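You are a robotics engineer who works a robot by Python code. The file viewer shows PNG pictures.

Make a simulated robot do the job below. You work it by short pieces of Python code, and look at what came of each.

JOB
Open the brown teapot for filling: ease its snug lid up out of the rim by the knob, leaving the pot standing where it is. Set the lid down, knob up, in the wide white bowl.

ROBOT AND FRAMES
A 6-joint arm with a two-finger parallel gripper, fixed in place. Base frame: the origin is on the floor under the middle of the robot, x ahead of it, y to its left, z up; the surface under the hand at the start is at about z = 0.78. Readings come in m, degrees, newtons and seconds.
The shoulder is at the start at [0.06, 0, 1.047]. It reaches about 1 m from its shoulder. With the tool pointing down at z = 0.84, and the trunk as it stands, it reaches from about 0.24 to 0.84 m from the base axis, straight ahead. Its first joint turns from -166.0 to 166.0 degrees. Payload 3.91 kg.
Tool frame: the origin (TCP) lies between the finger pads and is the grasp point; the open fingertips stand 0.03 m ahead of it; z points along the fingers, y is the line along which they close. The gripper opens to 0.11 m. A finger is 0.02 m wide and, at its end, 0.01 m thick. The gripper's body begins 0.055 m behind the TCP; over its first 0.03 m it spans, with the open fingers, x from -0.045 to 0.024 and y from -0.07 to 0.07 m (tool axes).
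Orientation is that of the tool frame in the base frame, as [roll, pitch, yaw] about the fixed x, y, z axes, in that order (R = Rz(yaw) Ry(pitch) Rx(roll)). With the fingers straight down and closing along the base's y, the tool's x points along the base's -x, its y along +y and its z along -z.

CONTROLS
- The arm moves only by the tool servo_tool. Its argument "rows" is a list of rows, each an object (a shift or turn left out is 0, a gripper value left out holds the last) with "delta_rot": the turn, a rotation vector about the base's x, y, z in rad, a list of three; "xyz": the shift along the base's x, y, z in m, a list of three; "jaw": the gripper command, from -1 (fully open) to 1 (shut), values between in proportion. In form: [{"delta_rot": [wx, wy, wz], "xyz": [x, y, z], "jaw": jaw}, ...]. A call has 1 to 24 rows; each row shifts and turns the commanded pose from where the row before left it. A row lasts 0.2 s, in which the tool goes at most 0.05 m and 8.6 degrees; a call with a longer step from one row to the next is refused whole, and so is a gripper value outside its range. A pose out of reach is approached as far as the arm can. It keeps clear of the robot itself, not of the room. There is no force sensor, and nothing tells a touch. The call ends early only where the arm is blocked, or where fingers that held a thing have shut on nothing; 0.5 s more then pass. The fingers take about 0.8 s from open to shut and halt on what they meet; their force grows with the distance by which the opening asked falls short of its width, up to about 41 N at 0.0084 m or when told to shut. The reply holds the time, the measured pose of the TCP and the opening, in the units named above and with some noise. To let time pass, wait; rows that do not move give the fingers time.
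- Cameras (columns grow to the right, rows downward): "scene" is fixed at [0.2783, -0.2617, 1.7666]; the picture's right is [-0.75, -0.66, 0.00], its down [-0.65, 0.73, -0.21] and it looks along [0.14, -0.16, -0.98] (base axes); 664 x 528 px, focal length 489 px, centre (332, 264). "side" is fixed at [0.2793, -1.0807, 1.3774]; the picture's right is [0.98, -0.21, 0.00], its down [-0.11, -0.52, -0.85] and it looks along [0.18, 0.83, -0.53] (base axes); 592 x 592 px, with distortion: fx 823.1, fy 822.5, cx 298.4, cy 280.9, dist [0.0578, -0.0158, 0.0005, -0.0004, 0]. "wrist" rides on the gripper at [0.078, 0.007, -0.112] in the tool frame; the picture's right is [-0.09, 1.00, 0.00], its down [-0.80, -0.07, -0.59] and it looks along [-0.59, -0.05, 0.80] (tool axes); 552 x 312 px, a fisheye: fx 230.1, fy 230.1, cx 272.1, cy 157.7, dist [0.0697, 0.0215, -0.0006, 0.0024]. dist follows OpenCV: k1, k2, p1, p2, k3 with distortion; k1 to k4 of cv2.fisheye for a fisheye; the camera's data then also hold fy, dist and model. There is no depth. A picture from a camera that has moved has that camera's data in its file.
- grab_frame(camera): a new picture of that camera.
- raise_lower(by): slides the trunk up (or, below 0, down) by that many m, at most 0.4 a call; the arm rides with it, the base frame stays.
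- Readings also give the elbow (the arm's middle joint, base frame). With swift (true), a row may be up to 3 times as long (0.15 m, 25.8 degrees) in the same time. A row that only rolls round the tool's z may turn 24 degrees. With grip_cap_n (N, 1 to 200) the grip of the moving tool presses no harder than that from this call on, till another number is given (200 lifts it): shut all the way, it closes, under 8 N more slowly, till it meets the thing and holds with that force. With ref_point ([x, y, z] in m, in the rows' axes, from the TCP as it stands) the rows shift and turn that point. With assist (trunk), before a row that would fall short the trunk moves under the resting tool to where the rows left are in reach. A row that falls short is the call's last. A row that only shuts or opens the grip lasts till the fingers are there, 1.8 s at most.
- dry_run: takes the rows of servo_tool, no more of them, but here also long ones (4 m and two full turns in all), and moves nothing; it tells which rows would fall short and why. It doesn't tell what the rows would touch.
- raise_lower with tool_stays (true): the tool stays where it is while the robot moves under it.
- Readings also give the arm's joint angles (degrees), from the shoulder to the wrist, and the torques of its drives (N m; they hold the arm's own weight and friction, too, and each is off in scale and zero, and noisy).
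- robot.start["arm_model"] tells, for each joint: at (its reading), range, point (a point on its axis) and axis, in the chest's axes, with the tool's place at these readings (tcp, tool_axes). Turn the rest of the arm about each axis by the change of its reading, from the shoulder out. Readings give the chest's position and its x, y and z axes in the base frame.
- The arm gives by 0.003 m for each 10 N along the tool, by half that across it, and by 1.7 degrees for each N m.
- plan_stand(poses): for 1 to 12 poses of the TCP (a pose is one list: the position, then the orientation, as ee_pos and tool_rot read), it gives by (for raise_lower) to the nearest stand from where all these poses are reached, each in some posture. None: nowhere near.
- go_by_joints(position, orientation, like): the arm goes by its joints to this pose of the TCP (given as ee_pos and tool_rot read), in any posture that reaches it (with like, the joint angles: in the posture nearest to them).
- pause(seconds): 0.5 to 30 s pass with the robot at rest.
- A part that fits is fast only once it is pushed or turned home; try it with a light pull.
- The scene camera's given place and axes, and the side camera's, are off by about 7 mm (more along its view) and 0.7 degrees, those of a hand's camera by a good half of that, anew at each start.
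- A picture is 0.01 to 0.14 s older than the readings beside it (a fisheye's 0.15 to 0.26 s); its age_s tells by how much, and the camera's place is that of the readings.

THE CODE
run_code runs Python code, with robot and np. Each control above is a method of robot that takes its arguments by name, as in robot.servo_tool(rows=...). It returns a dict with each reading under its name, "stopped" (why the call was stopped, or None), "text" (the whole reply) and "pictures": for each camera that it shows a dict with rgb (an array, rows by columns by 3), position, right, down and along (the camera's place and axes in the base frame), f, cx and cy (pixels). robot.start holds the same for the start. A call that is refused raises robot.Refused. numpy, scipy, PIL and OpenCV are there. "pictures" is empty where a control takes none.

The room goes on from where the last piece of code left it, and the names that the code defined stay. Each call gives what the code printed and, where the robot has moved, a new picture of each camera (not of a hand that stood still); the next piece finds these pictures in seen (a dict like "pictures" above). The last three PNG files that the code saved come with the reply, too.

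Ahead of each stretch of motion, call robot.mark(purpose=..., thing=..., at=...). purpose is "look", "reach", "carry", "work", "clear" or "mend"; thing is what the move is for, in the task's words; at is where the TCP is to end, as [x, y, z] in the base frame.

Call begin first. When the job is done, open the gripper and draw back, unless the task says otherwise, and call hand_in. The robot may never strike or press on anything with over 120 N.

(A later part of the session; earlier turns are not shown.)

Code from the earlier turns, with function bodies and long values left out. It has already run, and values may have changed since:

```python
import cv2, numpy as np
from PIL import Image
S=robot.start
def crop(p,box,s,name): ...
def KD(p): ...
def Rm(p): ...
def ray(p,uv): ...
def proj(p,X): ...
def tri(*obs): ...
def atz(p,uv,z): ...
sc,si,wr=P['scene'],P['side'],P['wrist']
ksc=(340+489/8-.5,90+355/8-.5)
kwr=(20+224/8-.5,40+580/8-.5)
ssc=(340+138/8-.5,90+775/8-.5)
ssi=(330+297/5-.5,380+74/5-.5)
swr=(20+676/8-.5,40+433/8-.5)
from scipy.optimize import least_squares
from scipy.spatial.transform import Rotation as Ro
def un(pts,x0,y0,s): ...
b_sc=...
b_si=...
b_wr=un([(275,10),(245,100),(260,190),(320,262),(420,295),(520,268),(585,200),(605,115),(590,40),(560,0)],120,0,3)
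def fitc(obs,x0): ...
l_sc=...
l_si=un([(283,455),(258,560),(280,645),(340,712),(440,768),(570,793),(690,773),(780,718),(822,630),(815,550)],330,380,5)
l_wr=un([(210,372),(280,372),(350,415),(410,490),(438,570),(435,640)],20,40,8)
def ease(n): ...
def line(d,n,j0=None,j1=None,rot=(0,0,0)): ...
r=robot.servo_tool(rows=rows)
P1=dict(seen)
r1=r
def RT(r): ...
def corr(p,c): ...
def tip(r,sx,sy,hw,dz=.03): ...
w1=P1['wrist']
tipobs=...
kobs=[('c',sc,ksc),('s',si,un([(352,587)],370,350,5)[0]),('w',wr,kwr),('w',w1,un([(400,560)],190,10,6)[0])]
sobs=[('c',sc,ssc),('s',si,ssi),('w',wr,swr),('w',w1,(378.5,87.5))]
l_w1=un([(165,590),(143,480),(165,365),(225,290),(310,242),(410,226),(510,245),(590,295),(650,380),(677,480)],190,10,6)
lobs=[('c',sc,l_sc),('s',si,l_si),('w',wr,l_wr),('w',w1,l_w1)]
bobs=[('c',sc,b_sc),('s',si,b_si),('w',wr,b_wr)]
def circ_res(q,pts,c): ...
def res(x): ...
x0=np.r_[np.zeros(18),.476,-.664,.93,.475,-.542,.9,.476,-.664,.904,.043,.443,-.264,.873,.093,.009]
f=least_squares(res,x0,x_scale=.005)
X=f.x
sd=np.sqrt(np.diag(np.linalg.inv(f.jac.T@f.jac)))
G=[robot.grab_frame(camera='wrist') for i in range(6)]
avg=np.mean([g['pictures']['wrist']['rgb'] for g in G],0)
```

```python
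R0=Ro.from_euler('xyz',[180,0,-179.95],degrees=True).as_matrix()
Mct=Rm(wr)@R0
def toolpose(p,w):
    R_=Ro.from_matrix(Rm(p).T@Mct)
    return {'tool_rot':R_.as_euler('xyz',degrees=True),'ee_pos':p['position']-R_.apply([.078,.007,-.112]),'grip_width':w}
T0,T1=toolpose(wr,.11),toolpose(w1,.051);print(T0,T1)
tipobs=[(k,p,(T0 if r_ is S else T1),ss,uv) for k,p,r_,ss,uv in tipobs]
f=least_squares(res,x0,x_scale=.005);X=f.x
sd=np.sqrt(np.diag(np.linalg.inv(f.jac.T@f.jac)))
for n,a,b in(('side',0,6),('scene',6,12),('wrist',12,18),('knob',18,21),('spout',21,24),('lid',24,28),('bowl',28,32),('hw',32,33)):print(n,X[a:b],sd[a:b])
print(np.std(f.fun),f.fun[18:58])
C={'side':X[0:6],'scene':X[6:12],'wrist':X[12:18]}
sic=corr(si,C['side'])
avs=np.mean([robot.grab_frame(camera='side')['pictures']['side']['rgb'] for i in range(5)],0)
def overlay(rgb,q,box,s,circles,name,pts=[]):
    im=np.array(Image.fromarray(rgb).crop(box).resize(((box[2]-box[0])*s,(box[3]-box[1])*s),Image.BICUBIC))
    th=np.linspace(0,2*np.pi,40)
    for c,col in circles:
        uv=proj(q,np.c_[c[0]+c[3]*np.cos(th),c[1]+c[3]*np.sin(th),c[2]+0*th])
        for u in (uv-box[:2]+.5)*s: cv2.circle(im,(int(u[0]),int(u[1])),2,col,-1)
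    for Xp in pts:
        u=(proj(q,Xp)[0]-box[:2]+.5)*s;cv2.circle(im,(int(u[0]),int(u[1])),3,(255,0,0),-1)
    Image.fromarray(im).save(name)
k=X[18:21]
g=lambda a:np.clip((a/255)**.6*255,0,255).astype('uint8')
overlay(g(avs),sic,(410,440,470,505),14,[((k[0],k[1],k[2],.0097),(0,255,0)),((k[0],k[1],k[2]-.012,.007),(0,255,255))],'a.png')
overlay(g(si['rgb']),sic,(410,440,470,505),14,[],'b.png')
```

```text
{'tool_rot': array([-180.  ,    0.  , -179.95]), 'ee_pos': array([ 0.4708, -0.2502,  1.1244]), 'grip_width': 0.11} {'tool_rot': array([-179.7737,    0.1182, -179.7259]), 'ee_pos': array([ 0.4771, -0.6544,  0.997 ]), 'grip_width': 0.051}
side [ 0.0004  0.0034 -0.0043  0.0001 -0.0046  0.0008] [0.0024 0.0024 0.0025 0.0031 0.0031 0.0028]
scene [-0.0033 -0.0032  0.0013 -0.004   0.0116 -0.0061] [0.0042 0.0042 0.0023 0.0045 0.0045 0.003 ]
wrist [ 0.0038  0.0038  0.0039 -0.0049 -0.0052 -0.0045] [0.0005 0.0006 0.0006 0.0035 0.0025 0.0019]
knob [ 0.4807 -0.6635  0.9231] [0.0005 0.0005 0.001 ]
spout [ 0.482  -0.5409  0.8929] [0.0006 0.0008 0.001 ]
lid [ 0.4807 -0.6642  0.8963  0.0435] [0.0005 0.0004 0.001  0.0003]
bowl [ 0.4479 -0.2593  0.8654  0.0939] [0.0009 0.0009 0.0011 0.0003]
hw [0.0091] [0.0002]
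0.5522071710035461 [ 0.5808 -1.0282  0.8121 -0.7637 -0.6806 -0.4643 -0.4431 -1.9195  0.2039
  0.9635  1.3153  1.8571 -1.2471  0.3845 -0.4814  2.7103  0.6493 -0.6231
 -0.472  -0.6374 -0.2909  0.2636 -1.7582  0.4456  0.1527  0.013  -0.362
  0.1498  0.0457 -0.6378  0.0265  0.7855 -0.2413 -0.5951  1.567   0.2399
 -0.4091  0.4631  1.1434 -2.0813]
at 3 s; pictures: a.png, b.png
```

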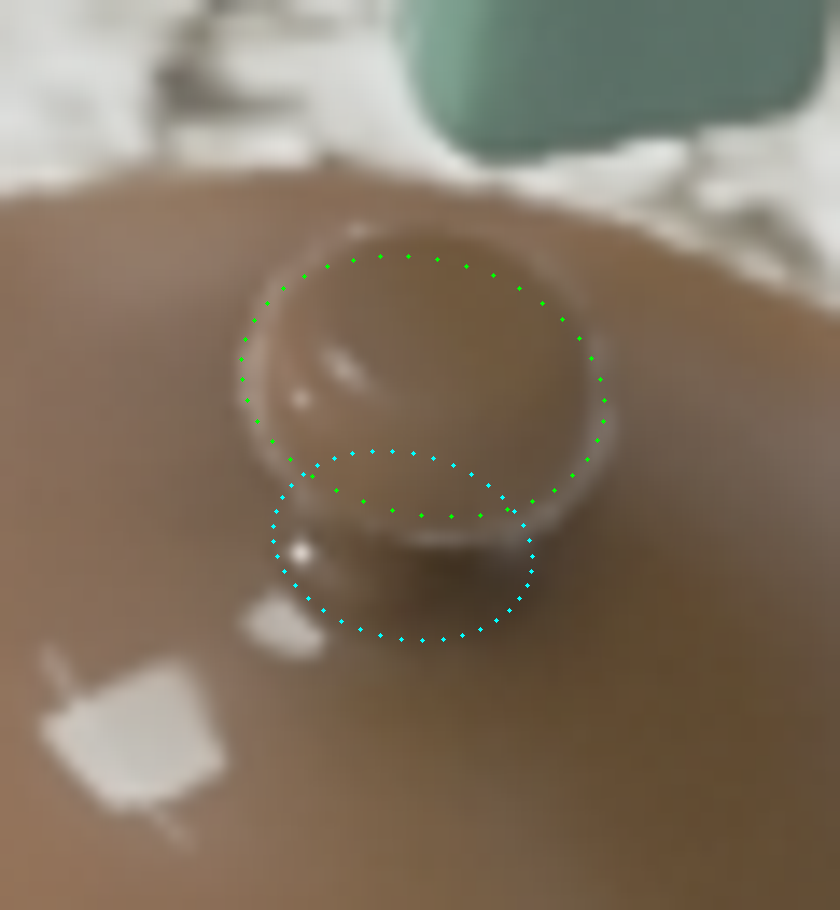

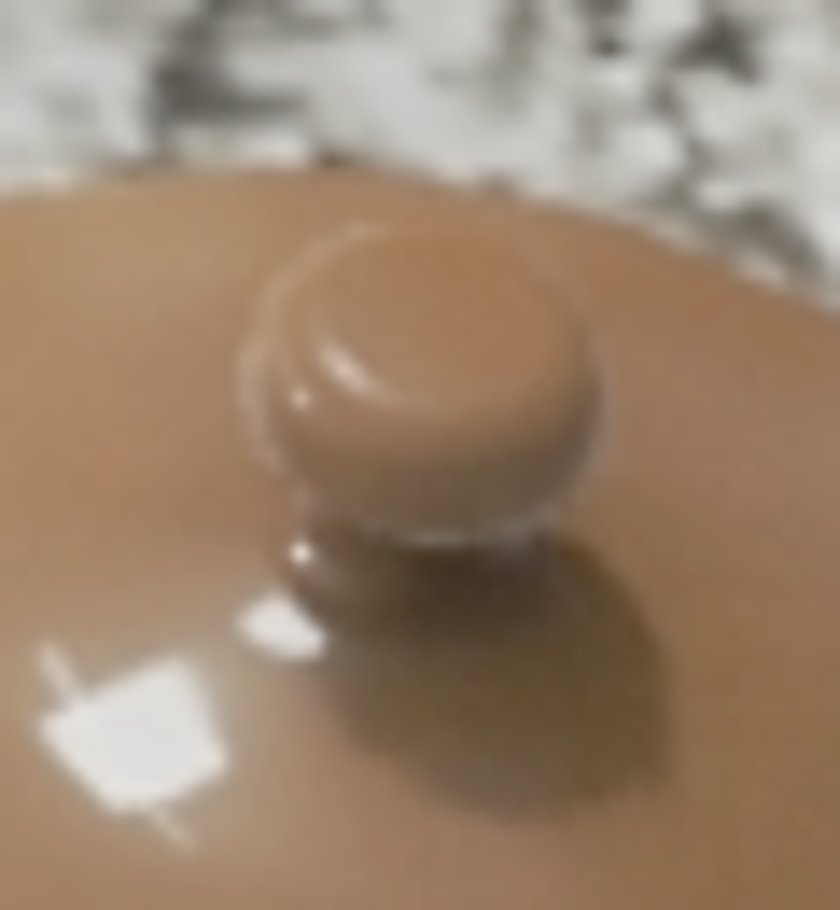

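```python
robot.mark(purpose='reach',thing='knob of the teapot lid',at=[.4805,-.664,.946])
r=robot.raise_lower(by=.072,tool_stays=True);print(r['text'])
w=robot.grab_frame(camera='wrist')['pictures']['wrist'];T=toolpose(w,r['grip_width']);print(T)
d=np.array([.4805,-.6638,.946])-T['ee_pos']
print(robot.dry_run(rows=[{'xyz':d.tolist()}]+[{'xyz':[0,0,.01]}]*8)['text'])
```

```text
time_s: 5.0
ee_pos: [0.4763, -0.6565, 0.9958]
tool_rot: [-179.9, 0.1, -179.8]
grip_width: 0.051
joint angles: [52.7, 78.3, 0.0, 11.9, 0.0, 89.6, -52.9]
joint torques: [-1.18, -33.25, -0.46, -9.21, -0.87, 0.08, 0.0]
elbow: [0.3097, -0.3278, 1.2531]
trunk travel left (down, up): [-0.534, 0.006]
chest position: [0.001, -0.0037, 1.1187]
chest axes: [[1.0, 0.0, -0.0012], [0.0, 1.0, 0.0024], [0.0012, -0.0024, 1.0]]
{'tool_rot': array([-179.9506,    0.1169, -179.7001]), 'ee_pos': array([ 0.4766, -0.6547,  0.9949]), 'grip_width': 0.051}
every row is in reach
at 5 s; pictures: scene, wrist, side
```

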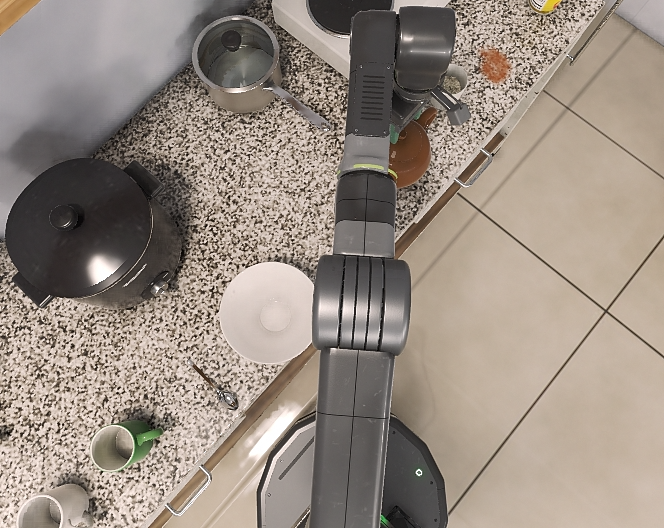

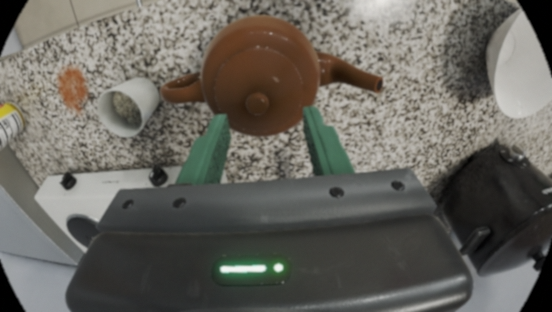

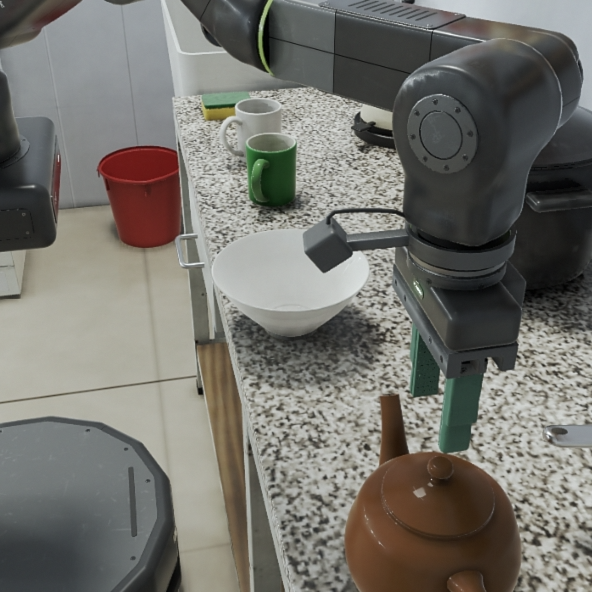

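```python
d=np.array([.4805,-.6638,.947])-T['ee_pos']
r=robot.servo_tool(rows=line(d,6,.07,.32));print(r['text'])
def snap(r,n=3):
    out={}
    for c in('wrist','side'):
        G=[robot.grab_frame(camera=c)['pictures'][c] for i in range(n)]
        p=dict(G[-1]);p['rgb']=np.mean([q['rgb'] for q in G[1:]],0).astype('uint8');out[c]=p
    out['T']=toolpose(out['wrist'],r['grip_width']);print(out['T']);return out
P2=snap(r)
crop({'rgb':g(P2['wrist']['rgb'])},(190,40,350,190),6,'a.png')
crop({'rgb':g(P2['side']['rgb'])},(390,410,490,520),9,'b.png')
```

```text
time_s: 6.7
ee_pos: [0.481, -0.6656, 0.948]
tool_rot: [-179.9, 0.1, -179.8]
grip_width: 0.0368
joint angles: [52.9, 83.9, 0.0, 7.3, 0.0, 88.5, -53.1]
joint torques: [-1.2, -33.71, -0.55, -9.0, -0.88, -0.1, 0.0]
elbow: [0.3161, -0.3388, 1.2131]
joints allow a turn about the tool's z of: [220.0, -120.0]
trunk travel left (down, up): [-0.534, 0.006]
chest position: [0.0011, -0.0038, 1.1186]
chest axes: [[1.0, 0.0, -0.0013], [0.0, 1.0, 0.0025], [0.0013, -0.0025, 1.0]]
{'tool_rot': array([-179.7449,    0.1657, -179.7327]), 'ee_pos': array([ 0.4818, -0.6637,  0.9491]), 'grip_width': 0.0368}
at 7 s; pictures: scene, wrist, side, a.png, b.png
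```

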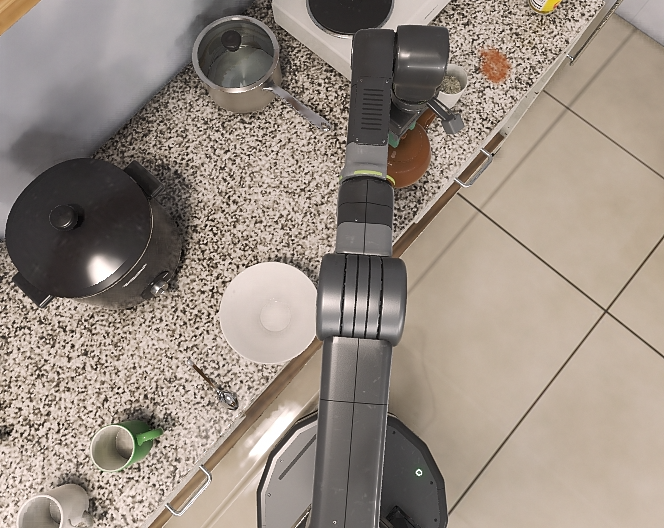

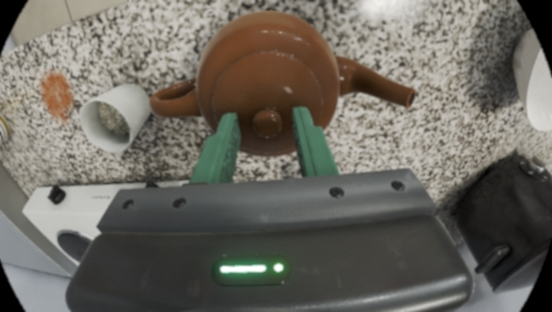

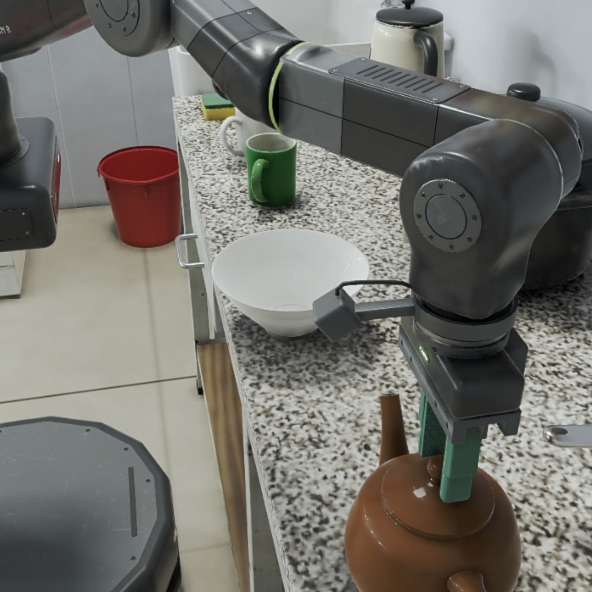

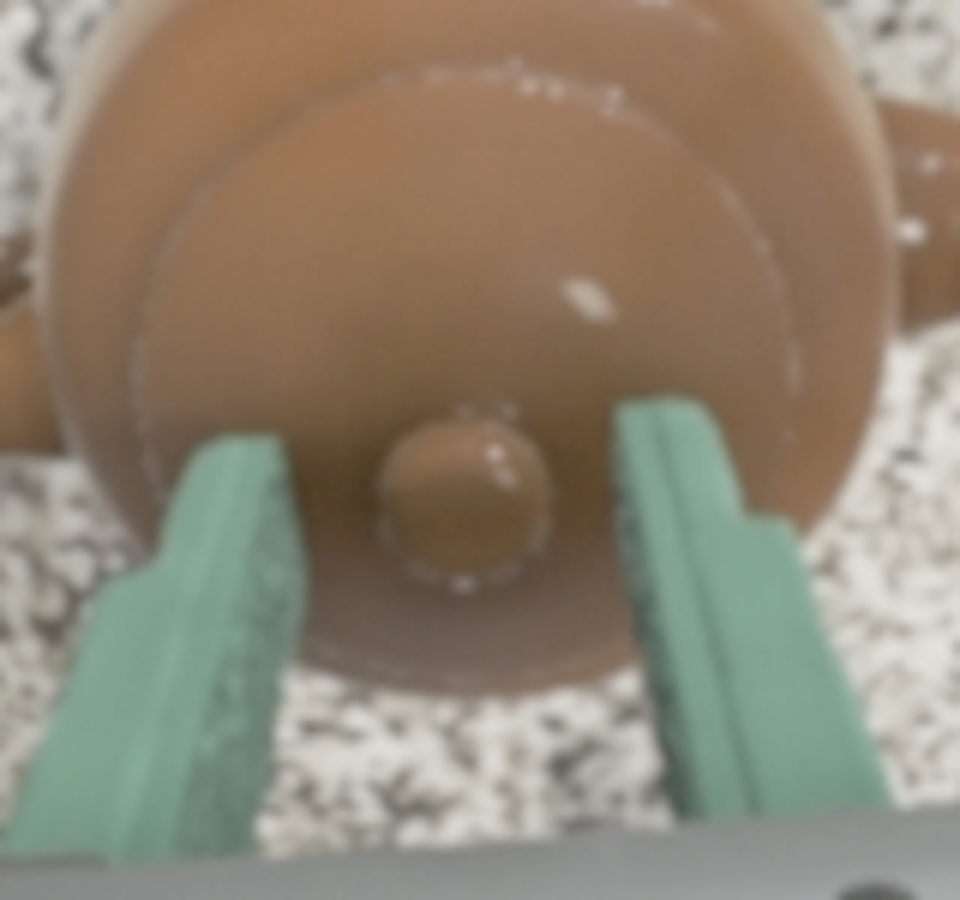

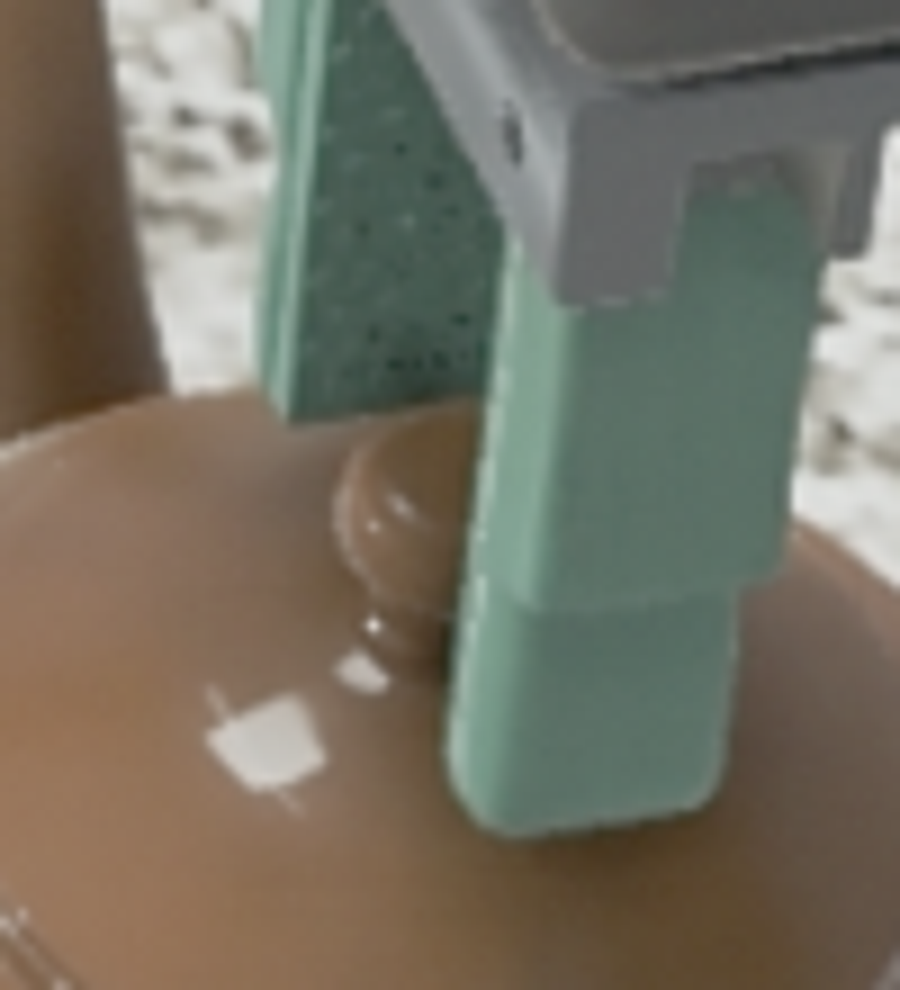

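```python
r=robot.servo_tool(rows=[{'xyz':[-.0006,.0002,-.002],'jaw':.4},{'xyz':[-.0004,0,-.001],'jaw':.5},{'jaw':1}],grip_cap_n=32);print(r['text'])
P3=snap(r)
crop({'rgb':g(P3['wrist']['rgb'])},(190,40,350,190),6,'a.png')
crop({'rgb':g(P3['side']['rgb'])},(330,380,542,592),5,'b.png')
```

```text
time_s: 8.6
ee_pos: [0.4795, -0.6628, 0.9456]
tool_rot: [-179.9, -0.1, -179.8]
grip_width: 0.0188
joint angles: [52.9, 83.3, 0.0, 9.0, -0.1, 87.6, -53.1]
joint torques: [-1.06, -33.71, -0.59, -9.84, -0.82, 0.02, -0.01]
elbow: [0.312, -0.3391, 1.2186]
joints allow a turn about the tool's z of: [220.0, -120.0]
trunk travel left (down, up): [-0.534, 0.006]
chest position: [0.001, -0.0036, 1.1186]
chest axes: [[1.0, 0.0, -0.0011], [0.0, 1.0, 0.0023], [0.0011, -0.0023, 1.0]]
{'tool_rot': array([-179.9539,   -0.0105, -179.6916]), 'ee_pos': array([ 0.479 , -0.6612,  0.948 ]), 'grip_width': 0.0188}
at 9 s; pictures: scene, wrist, side, a.png, b.png
```

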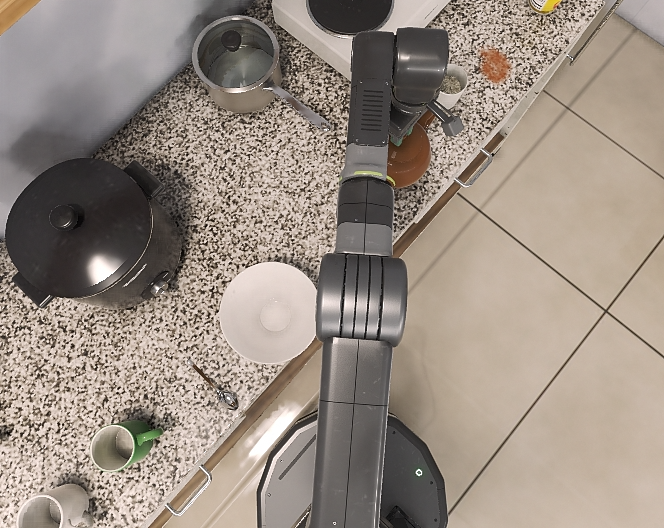

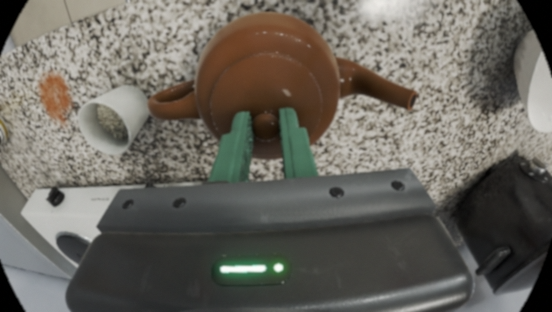

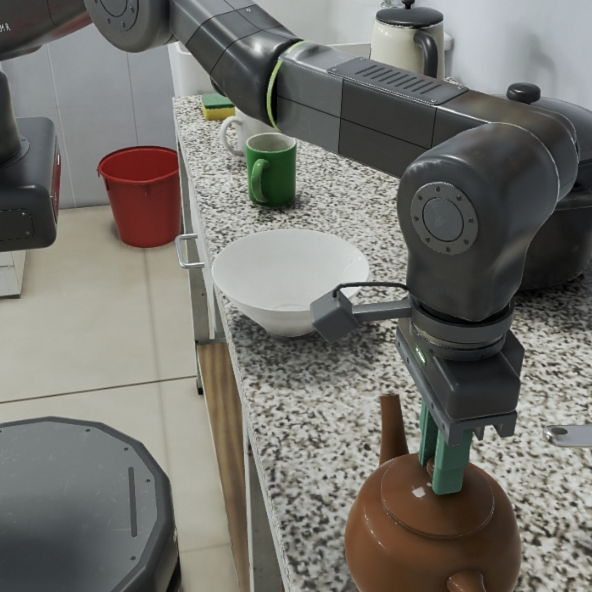

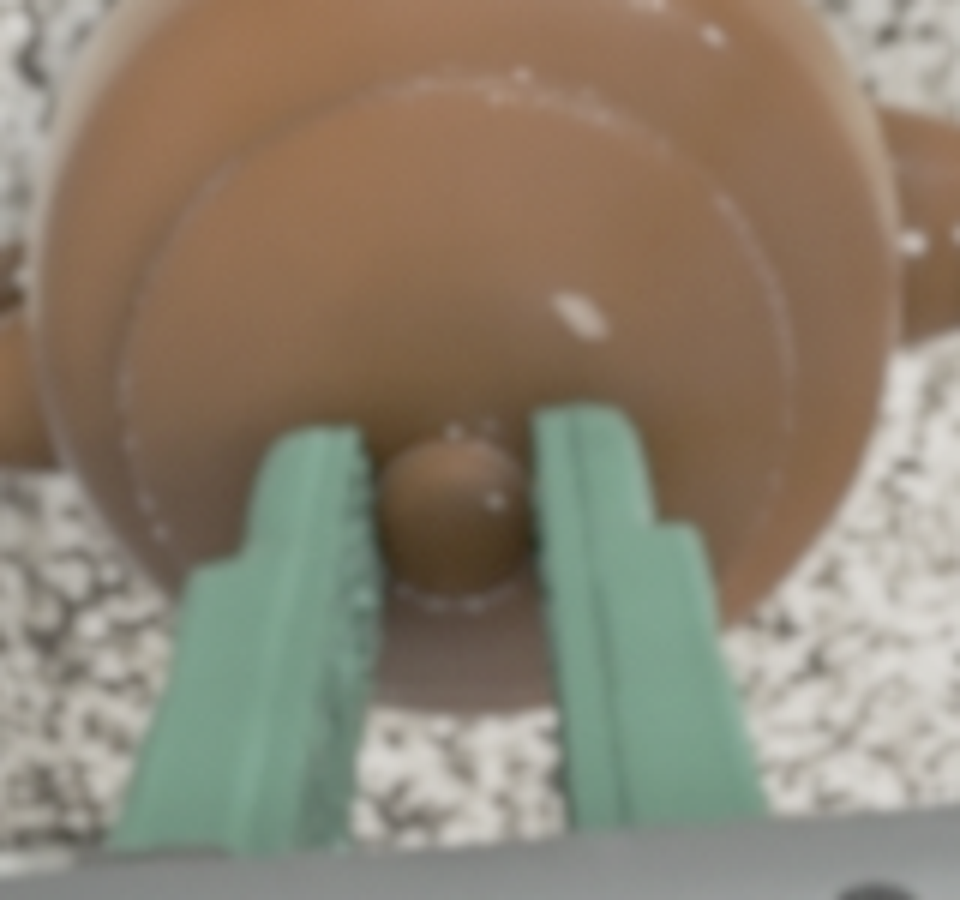

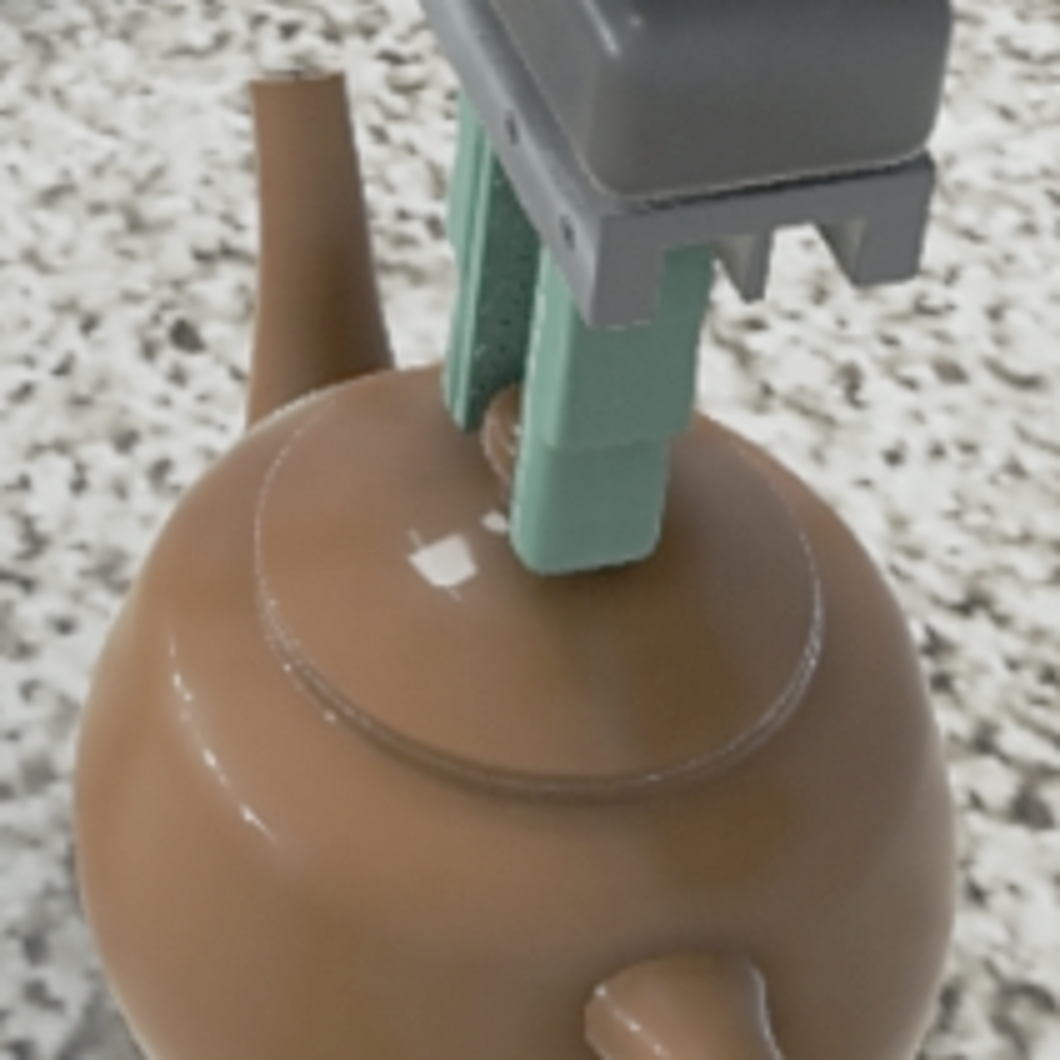

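```python
robot.mark(purpose='work',thing='teapot lid, eased up out of the rim',at=[.48,-.663,.995])
r=robot.servo_tool(rows=[{'xyz':[0,0,z]} for z in(.0008,.0012,.0015,.0015,.0015,.0015,.0012,.0008)]);print(r['text'])
P4=snap(r)
crop({'rgb':g(P4['wrist']['rgb'])},(190,20,350,170),6,'a.png')
crop({'rgb':g(P4['side']['rgb'])},(330,380,542,592),5,'b.png')
```

```text
time_s: 10.3
ee_pos: [0.4784, -0.6629, 0.957]
tool_rot: [-179.9, -0.1, -179.8]
grip_width: 0.0188
joint angles: [52.9, 82.7, 0.0, 8.7, -0.1, 88.5, -53.1]
joint torques: [-1.1, -32.94, -0.56, -9.59, -0.92, 0.06, 0.01]
elbow: [0.3147, -0.3344, 1.2229]
joints allow a turn about the tool's z of: [220.0, -120.0]
trunk travel left (down, up): [-0.534, 0.006]
chest position: [0.001, -0.0037, 1.1186]
chest axes: [[1.0, 0.0, -0.0012], [0.0, 1.0, 0.0024], [0.0012, -0.0024, 1.0]]
{'tool_rot': array([-179.937 ,   -0.013 , -179.6369]), 'ee_pos': array([ 0.4801, -0.662 ,  0.9557]), 'grip_width': 0.0188}
at 10 s; pictures: scene, wrist, side, a.png, b.png
```

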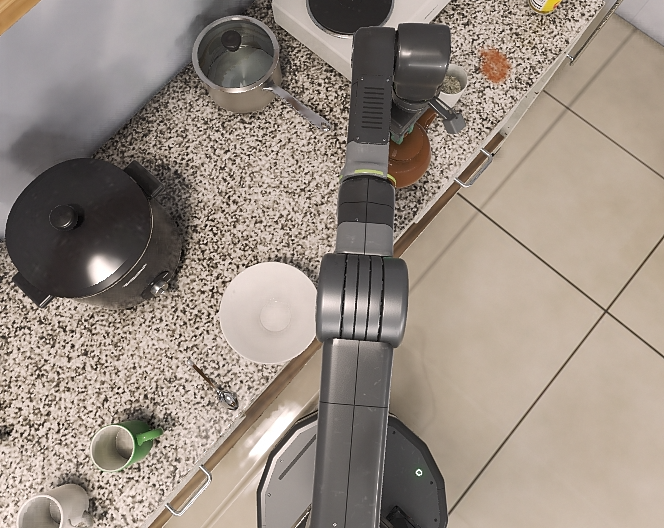

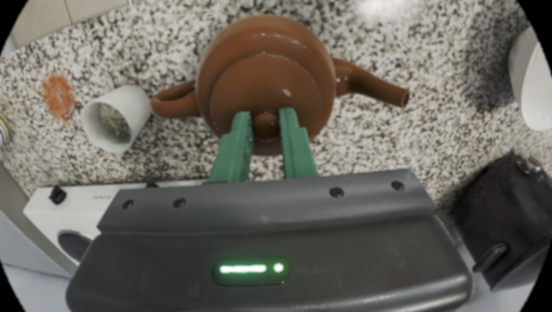

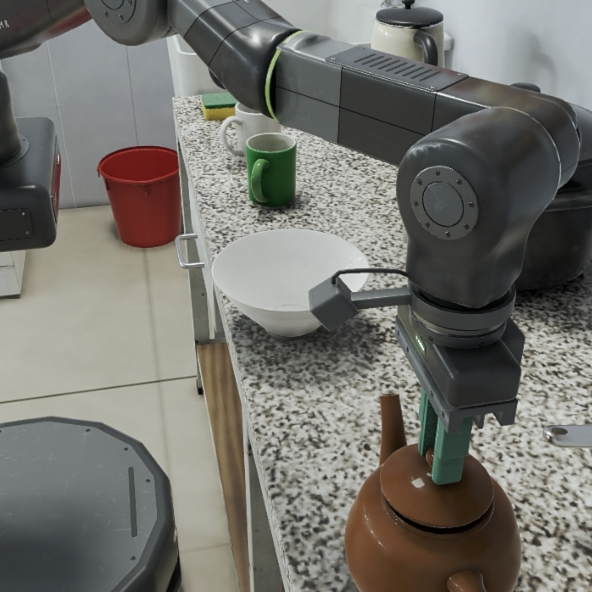

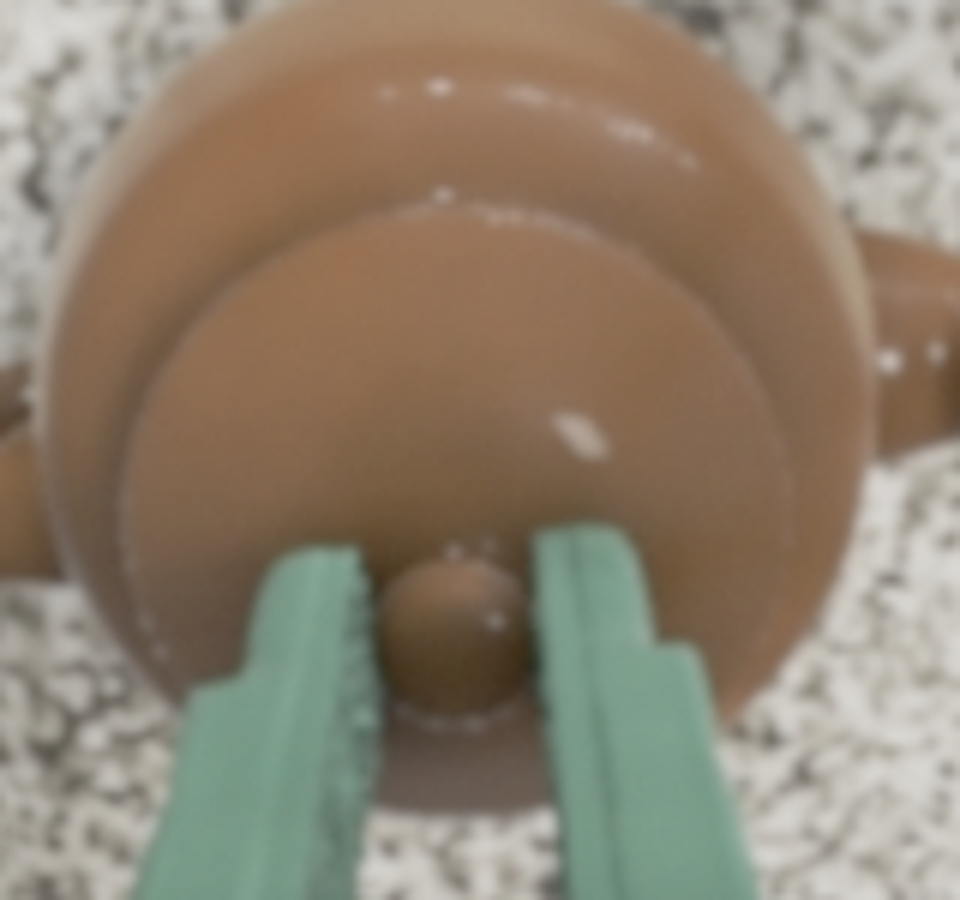

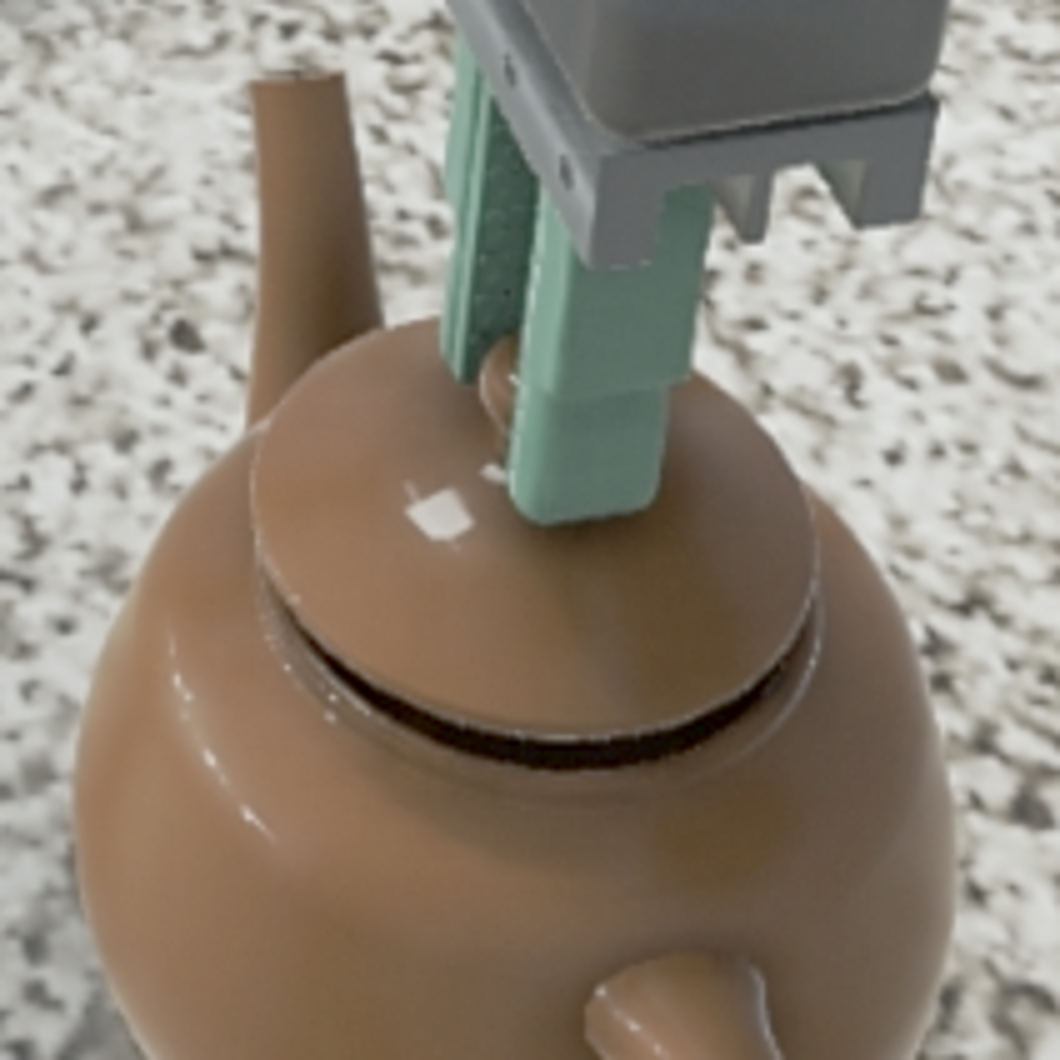

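```python
r=robot.servo_tool(rows=[{'xyz':[0,0,z]} for z in(.0015,.003,.004,.006,.008,.009,.007,.0035)]);print(r['text'])
P5=snap(r)
crop({'rgb':g(P5['side']['rgb'])},(330,380,542,592),5,'b.png')
B=X[28:32]
overlay(si['rgb'],sic,(195,210,385,360),6,[(B,(255,0,0)),((B[0],B[1],.78,.033),(0,255,0)),((B[0],B[1],.79,.030),(0,0,255)),((B[0],B[1],.805,.047),(255,0,255))],'a.png')
crop({'rgb':g(avs)},(195,210,385,360),6,'c.png')
```

```text
time_s: 12.2
ee_pos: [0.4785, -0.6629, 0.9989]
tool_rot: [-179.9, -0.1, -179.8]
grip_width: 0.0188
joint angles: [52.9, 80.8, 0.0, 6.0, -0.1, 93.1, -53.2]
joint torques: [-1.2, -32.99, -0.51, -9.77, -0.89, 0.07, 0.01]
elbow: [0.3087, -0.3332, 1.2349]
joints allow a turn about the tool's z of: [220.0, -120.0]
trunk travel left (down, up): [-0.534, 0.006]
chest position: [0.0011, -0.0037, 1.1186]
chest axes: [[1.0, 0.0, -0.0012], [0.0, 1.0, 0.0025], [0.0012, -0.0025, 1.0]]
{'tool_rot': array([-179.923 ,   -0.0607, -179.5784]), 'ee_pos': array([ 0.4794, -0.6618,  0.9998]), 'grip_width': 0.0188}
at 12 s; pictures: scene, wrist, side, b.png, a.png, c.png
```

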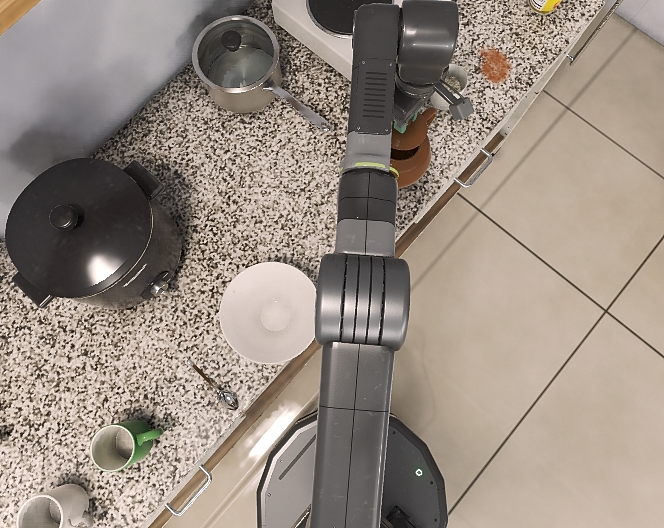

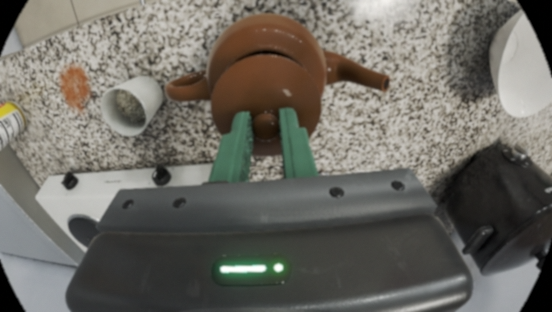

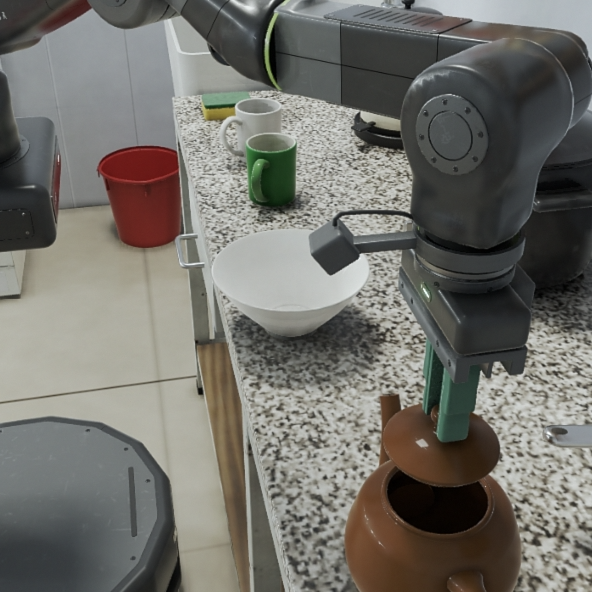

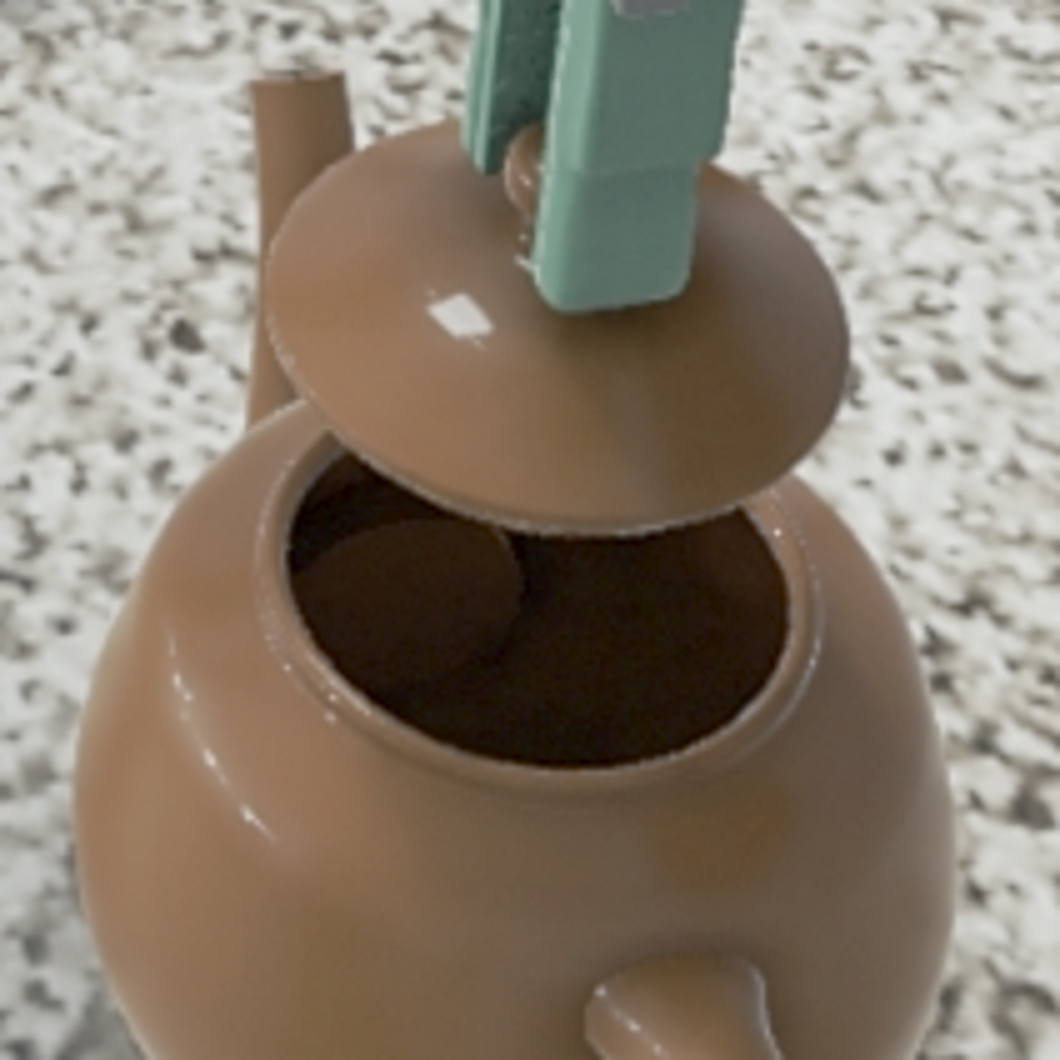

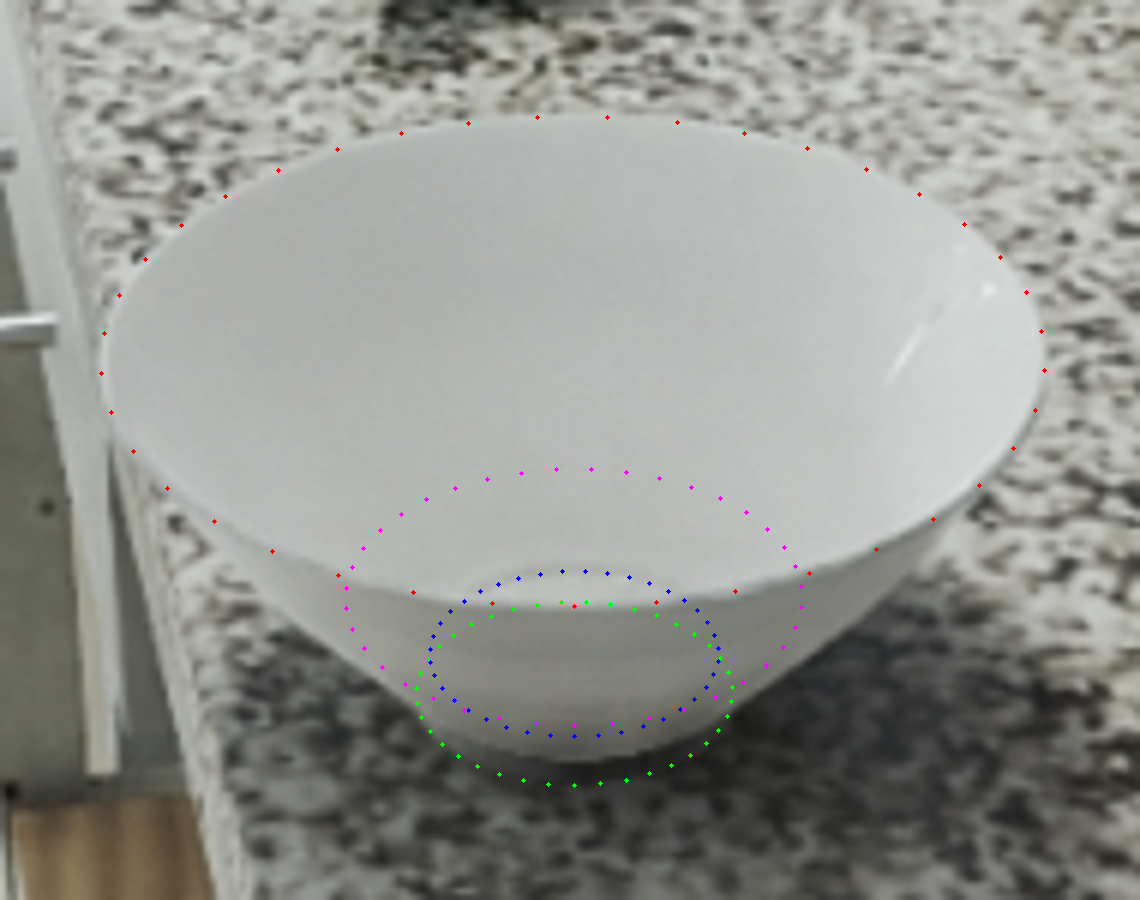

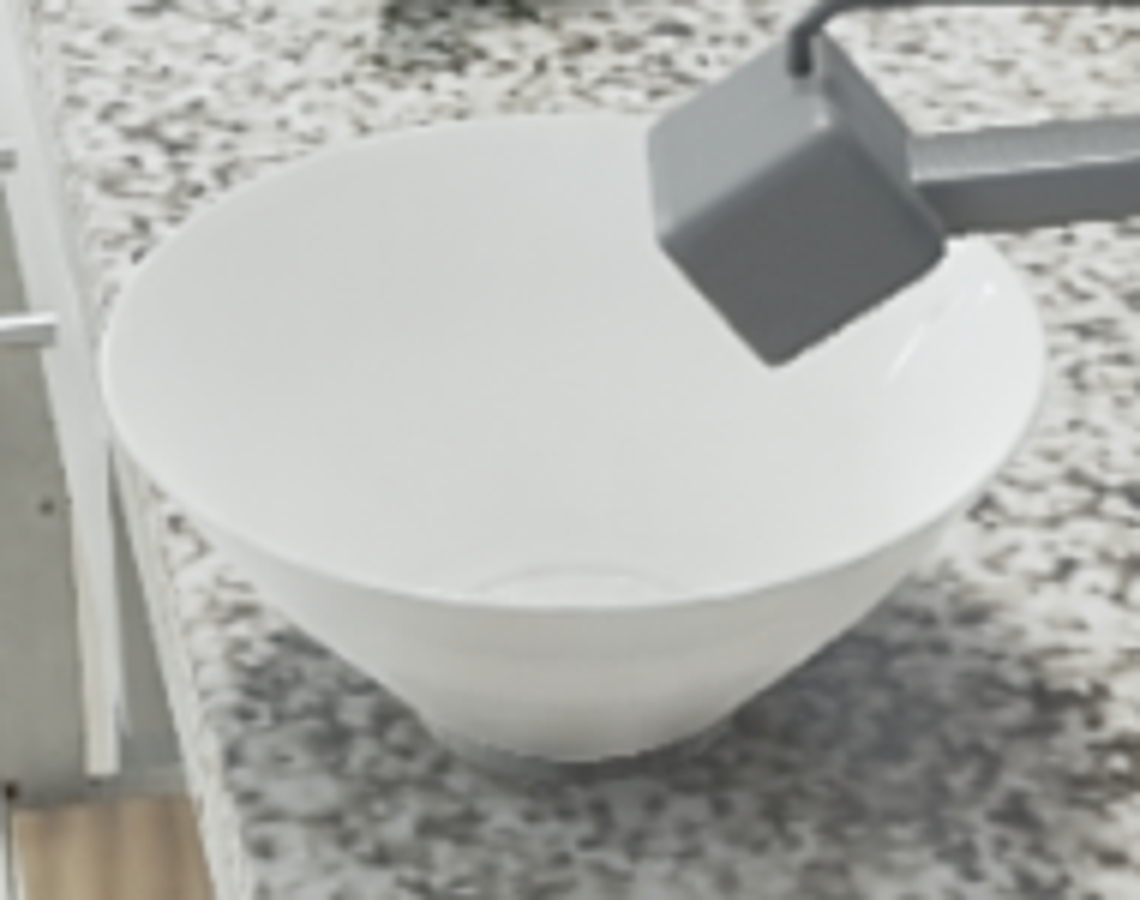

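```python
def bez(Ps,n):
    Ps=np.array(Ps);t=np.linspace(0,1,400)[:,None]
    c=(1-t)**3*Ps[0]+3*(1-t)**2*t*Ps[1]+3*(1-t)*t*t*Ps[2]+t**3*Ps[3]
    L=np.r_[0,np.cumsum(np.linalg.norm(np.diff(c,axis=0),axis=1))]
    q=np.array([np.interp(ease(n)*L[-1],L,c[:,i]) for i in range(3)]).T
    return q,[{'xyz':d.tolist()} for d in np.diff(q,axis=0)]
q,rows=bez([[.479,-.6625,.999],[.46,-.45,1.02],[.447,-.259,1.05],[.447,-.259,.885]],19)
print(q)
dr=robot.dry_run(rows=rows+[{'xyz':[0,0,-.04]}])['text'];print(dr)
if 'every row' in dr:
    robot.mark(purpose='carry',thing='teapot lid to the wide white bowl',at=[.447,-.259,.854])
    r=robot.servo_tool(rows=rows);print(r['text'])
    P6=snap(r)
    crop(P6['wrist'],(130,0,410,200),4,'a.png')
    crop(P6['side'],(195,200,385,360),6,'b.png')
```

```text
[[ 0.479  -0.6625  0.999 ]
 [ 0.4787 -0.6593  0.9993]
 [ 0.4779 -0.6496  1.0003]
 [ 0.4765 -0.6338  1.0019]
 [ 0.4746 -0.6123  1.0041]
 [ 0.4723 -0.5857  1.0067]
 [ 0.4697 -0.5546  1.0097]
 [ 0.4668 -0.52    1.0125]
 [ 0.4638 -0.4827  1.0148]
 [ 0.4607 -0.4437  1.0157]
 [ 0.4576 -0.4042  1.0142]
 [ 0.4547 -0.3655  1.0091]
 [ 0.452  -0.3297  0.9987]
 [ 0.4499 -0.2995  0.9816]
 [ 0.4483 -0.2782  0.9589]
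 [ 0.4475 -0.2664  0.9348]
 [ 0.4472 -0.2612  0.9138]
 [ 0.447  -0.2594  0.898 ]
 [ 0.447  -0.259   0.8883]
 [ 0.447  -0.259   0.885 ]]
every row is in reach
time_s: 17.2
ee_pos: [0.4461, -0.2607, 0.8851]
tool_rot: [-179.9, -0.1, -179.8]
grip_width: 0.0188
joint angles: [25.9, 52.1, 0.0, 95.5, -0.1, 32.5, -26.0]
joint torques: [-1.74, -21.3, -0.54, -4.23, -0.5, 0.09, 0.05]
elbow: [0.3379, -0.1362, 1.4208]
joints allow a turn about the tool's z of: [190.0, -140.0]
trunk travel left (down, up): [-0.534, 0.006]
chest position: [0.0019, -0.0004, 1.118]
chest axes: [[1.0, 0.0, -0.0012], [0.0, 1.0, 0.001], [0.0012, -0.001, 1.0]]
{'tool_rot': array([-179.9072,   -0.0636, -179.661 ]), 'ee_pos': array([ 0.4464, -0.2588,  0.8853]), 'grip_width': 0.0188}
at 17 s; pictures: scene, wrist, side, a.png, b.png
```

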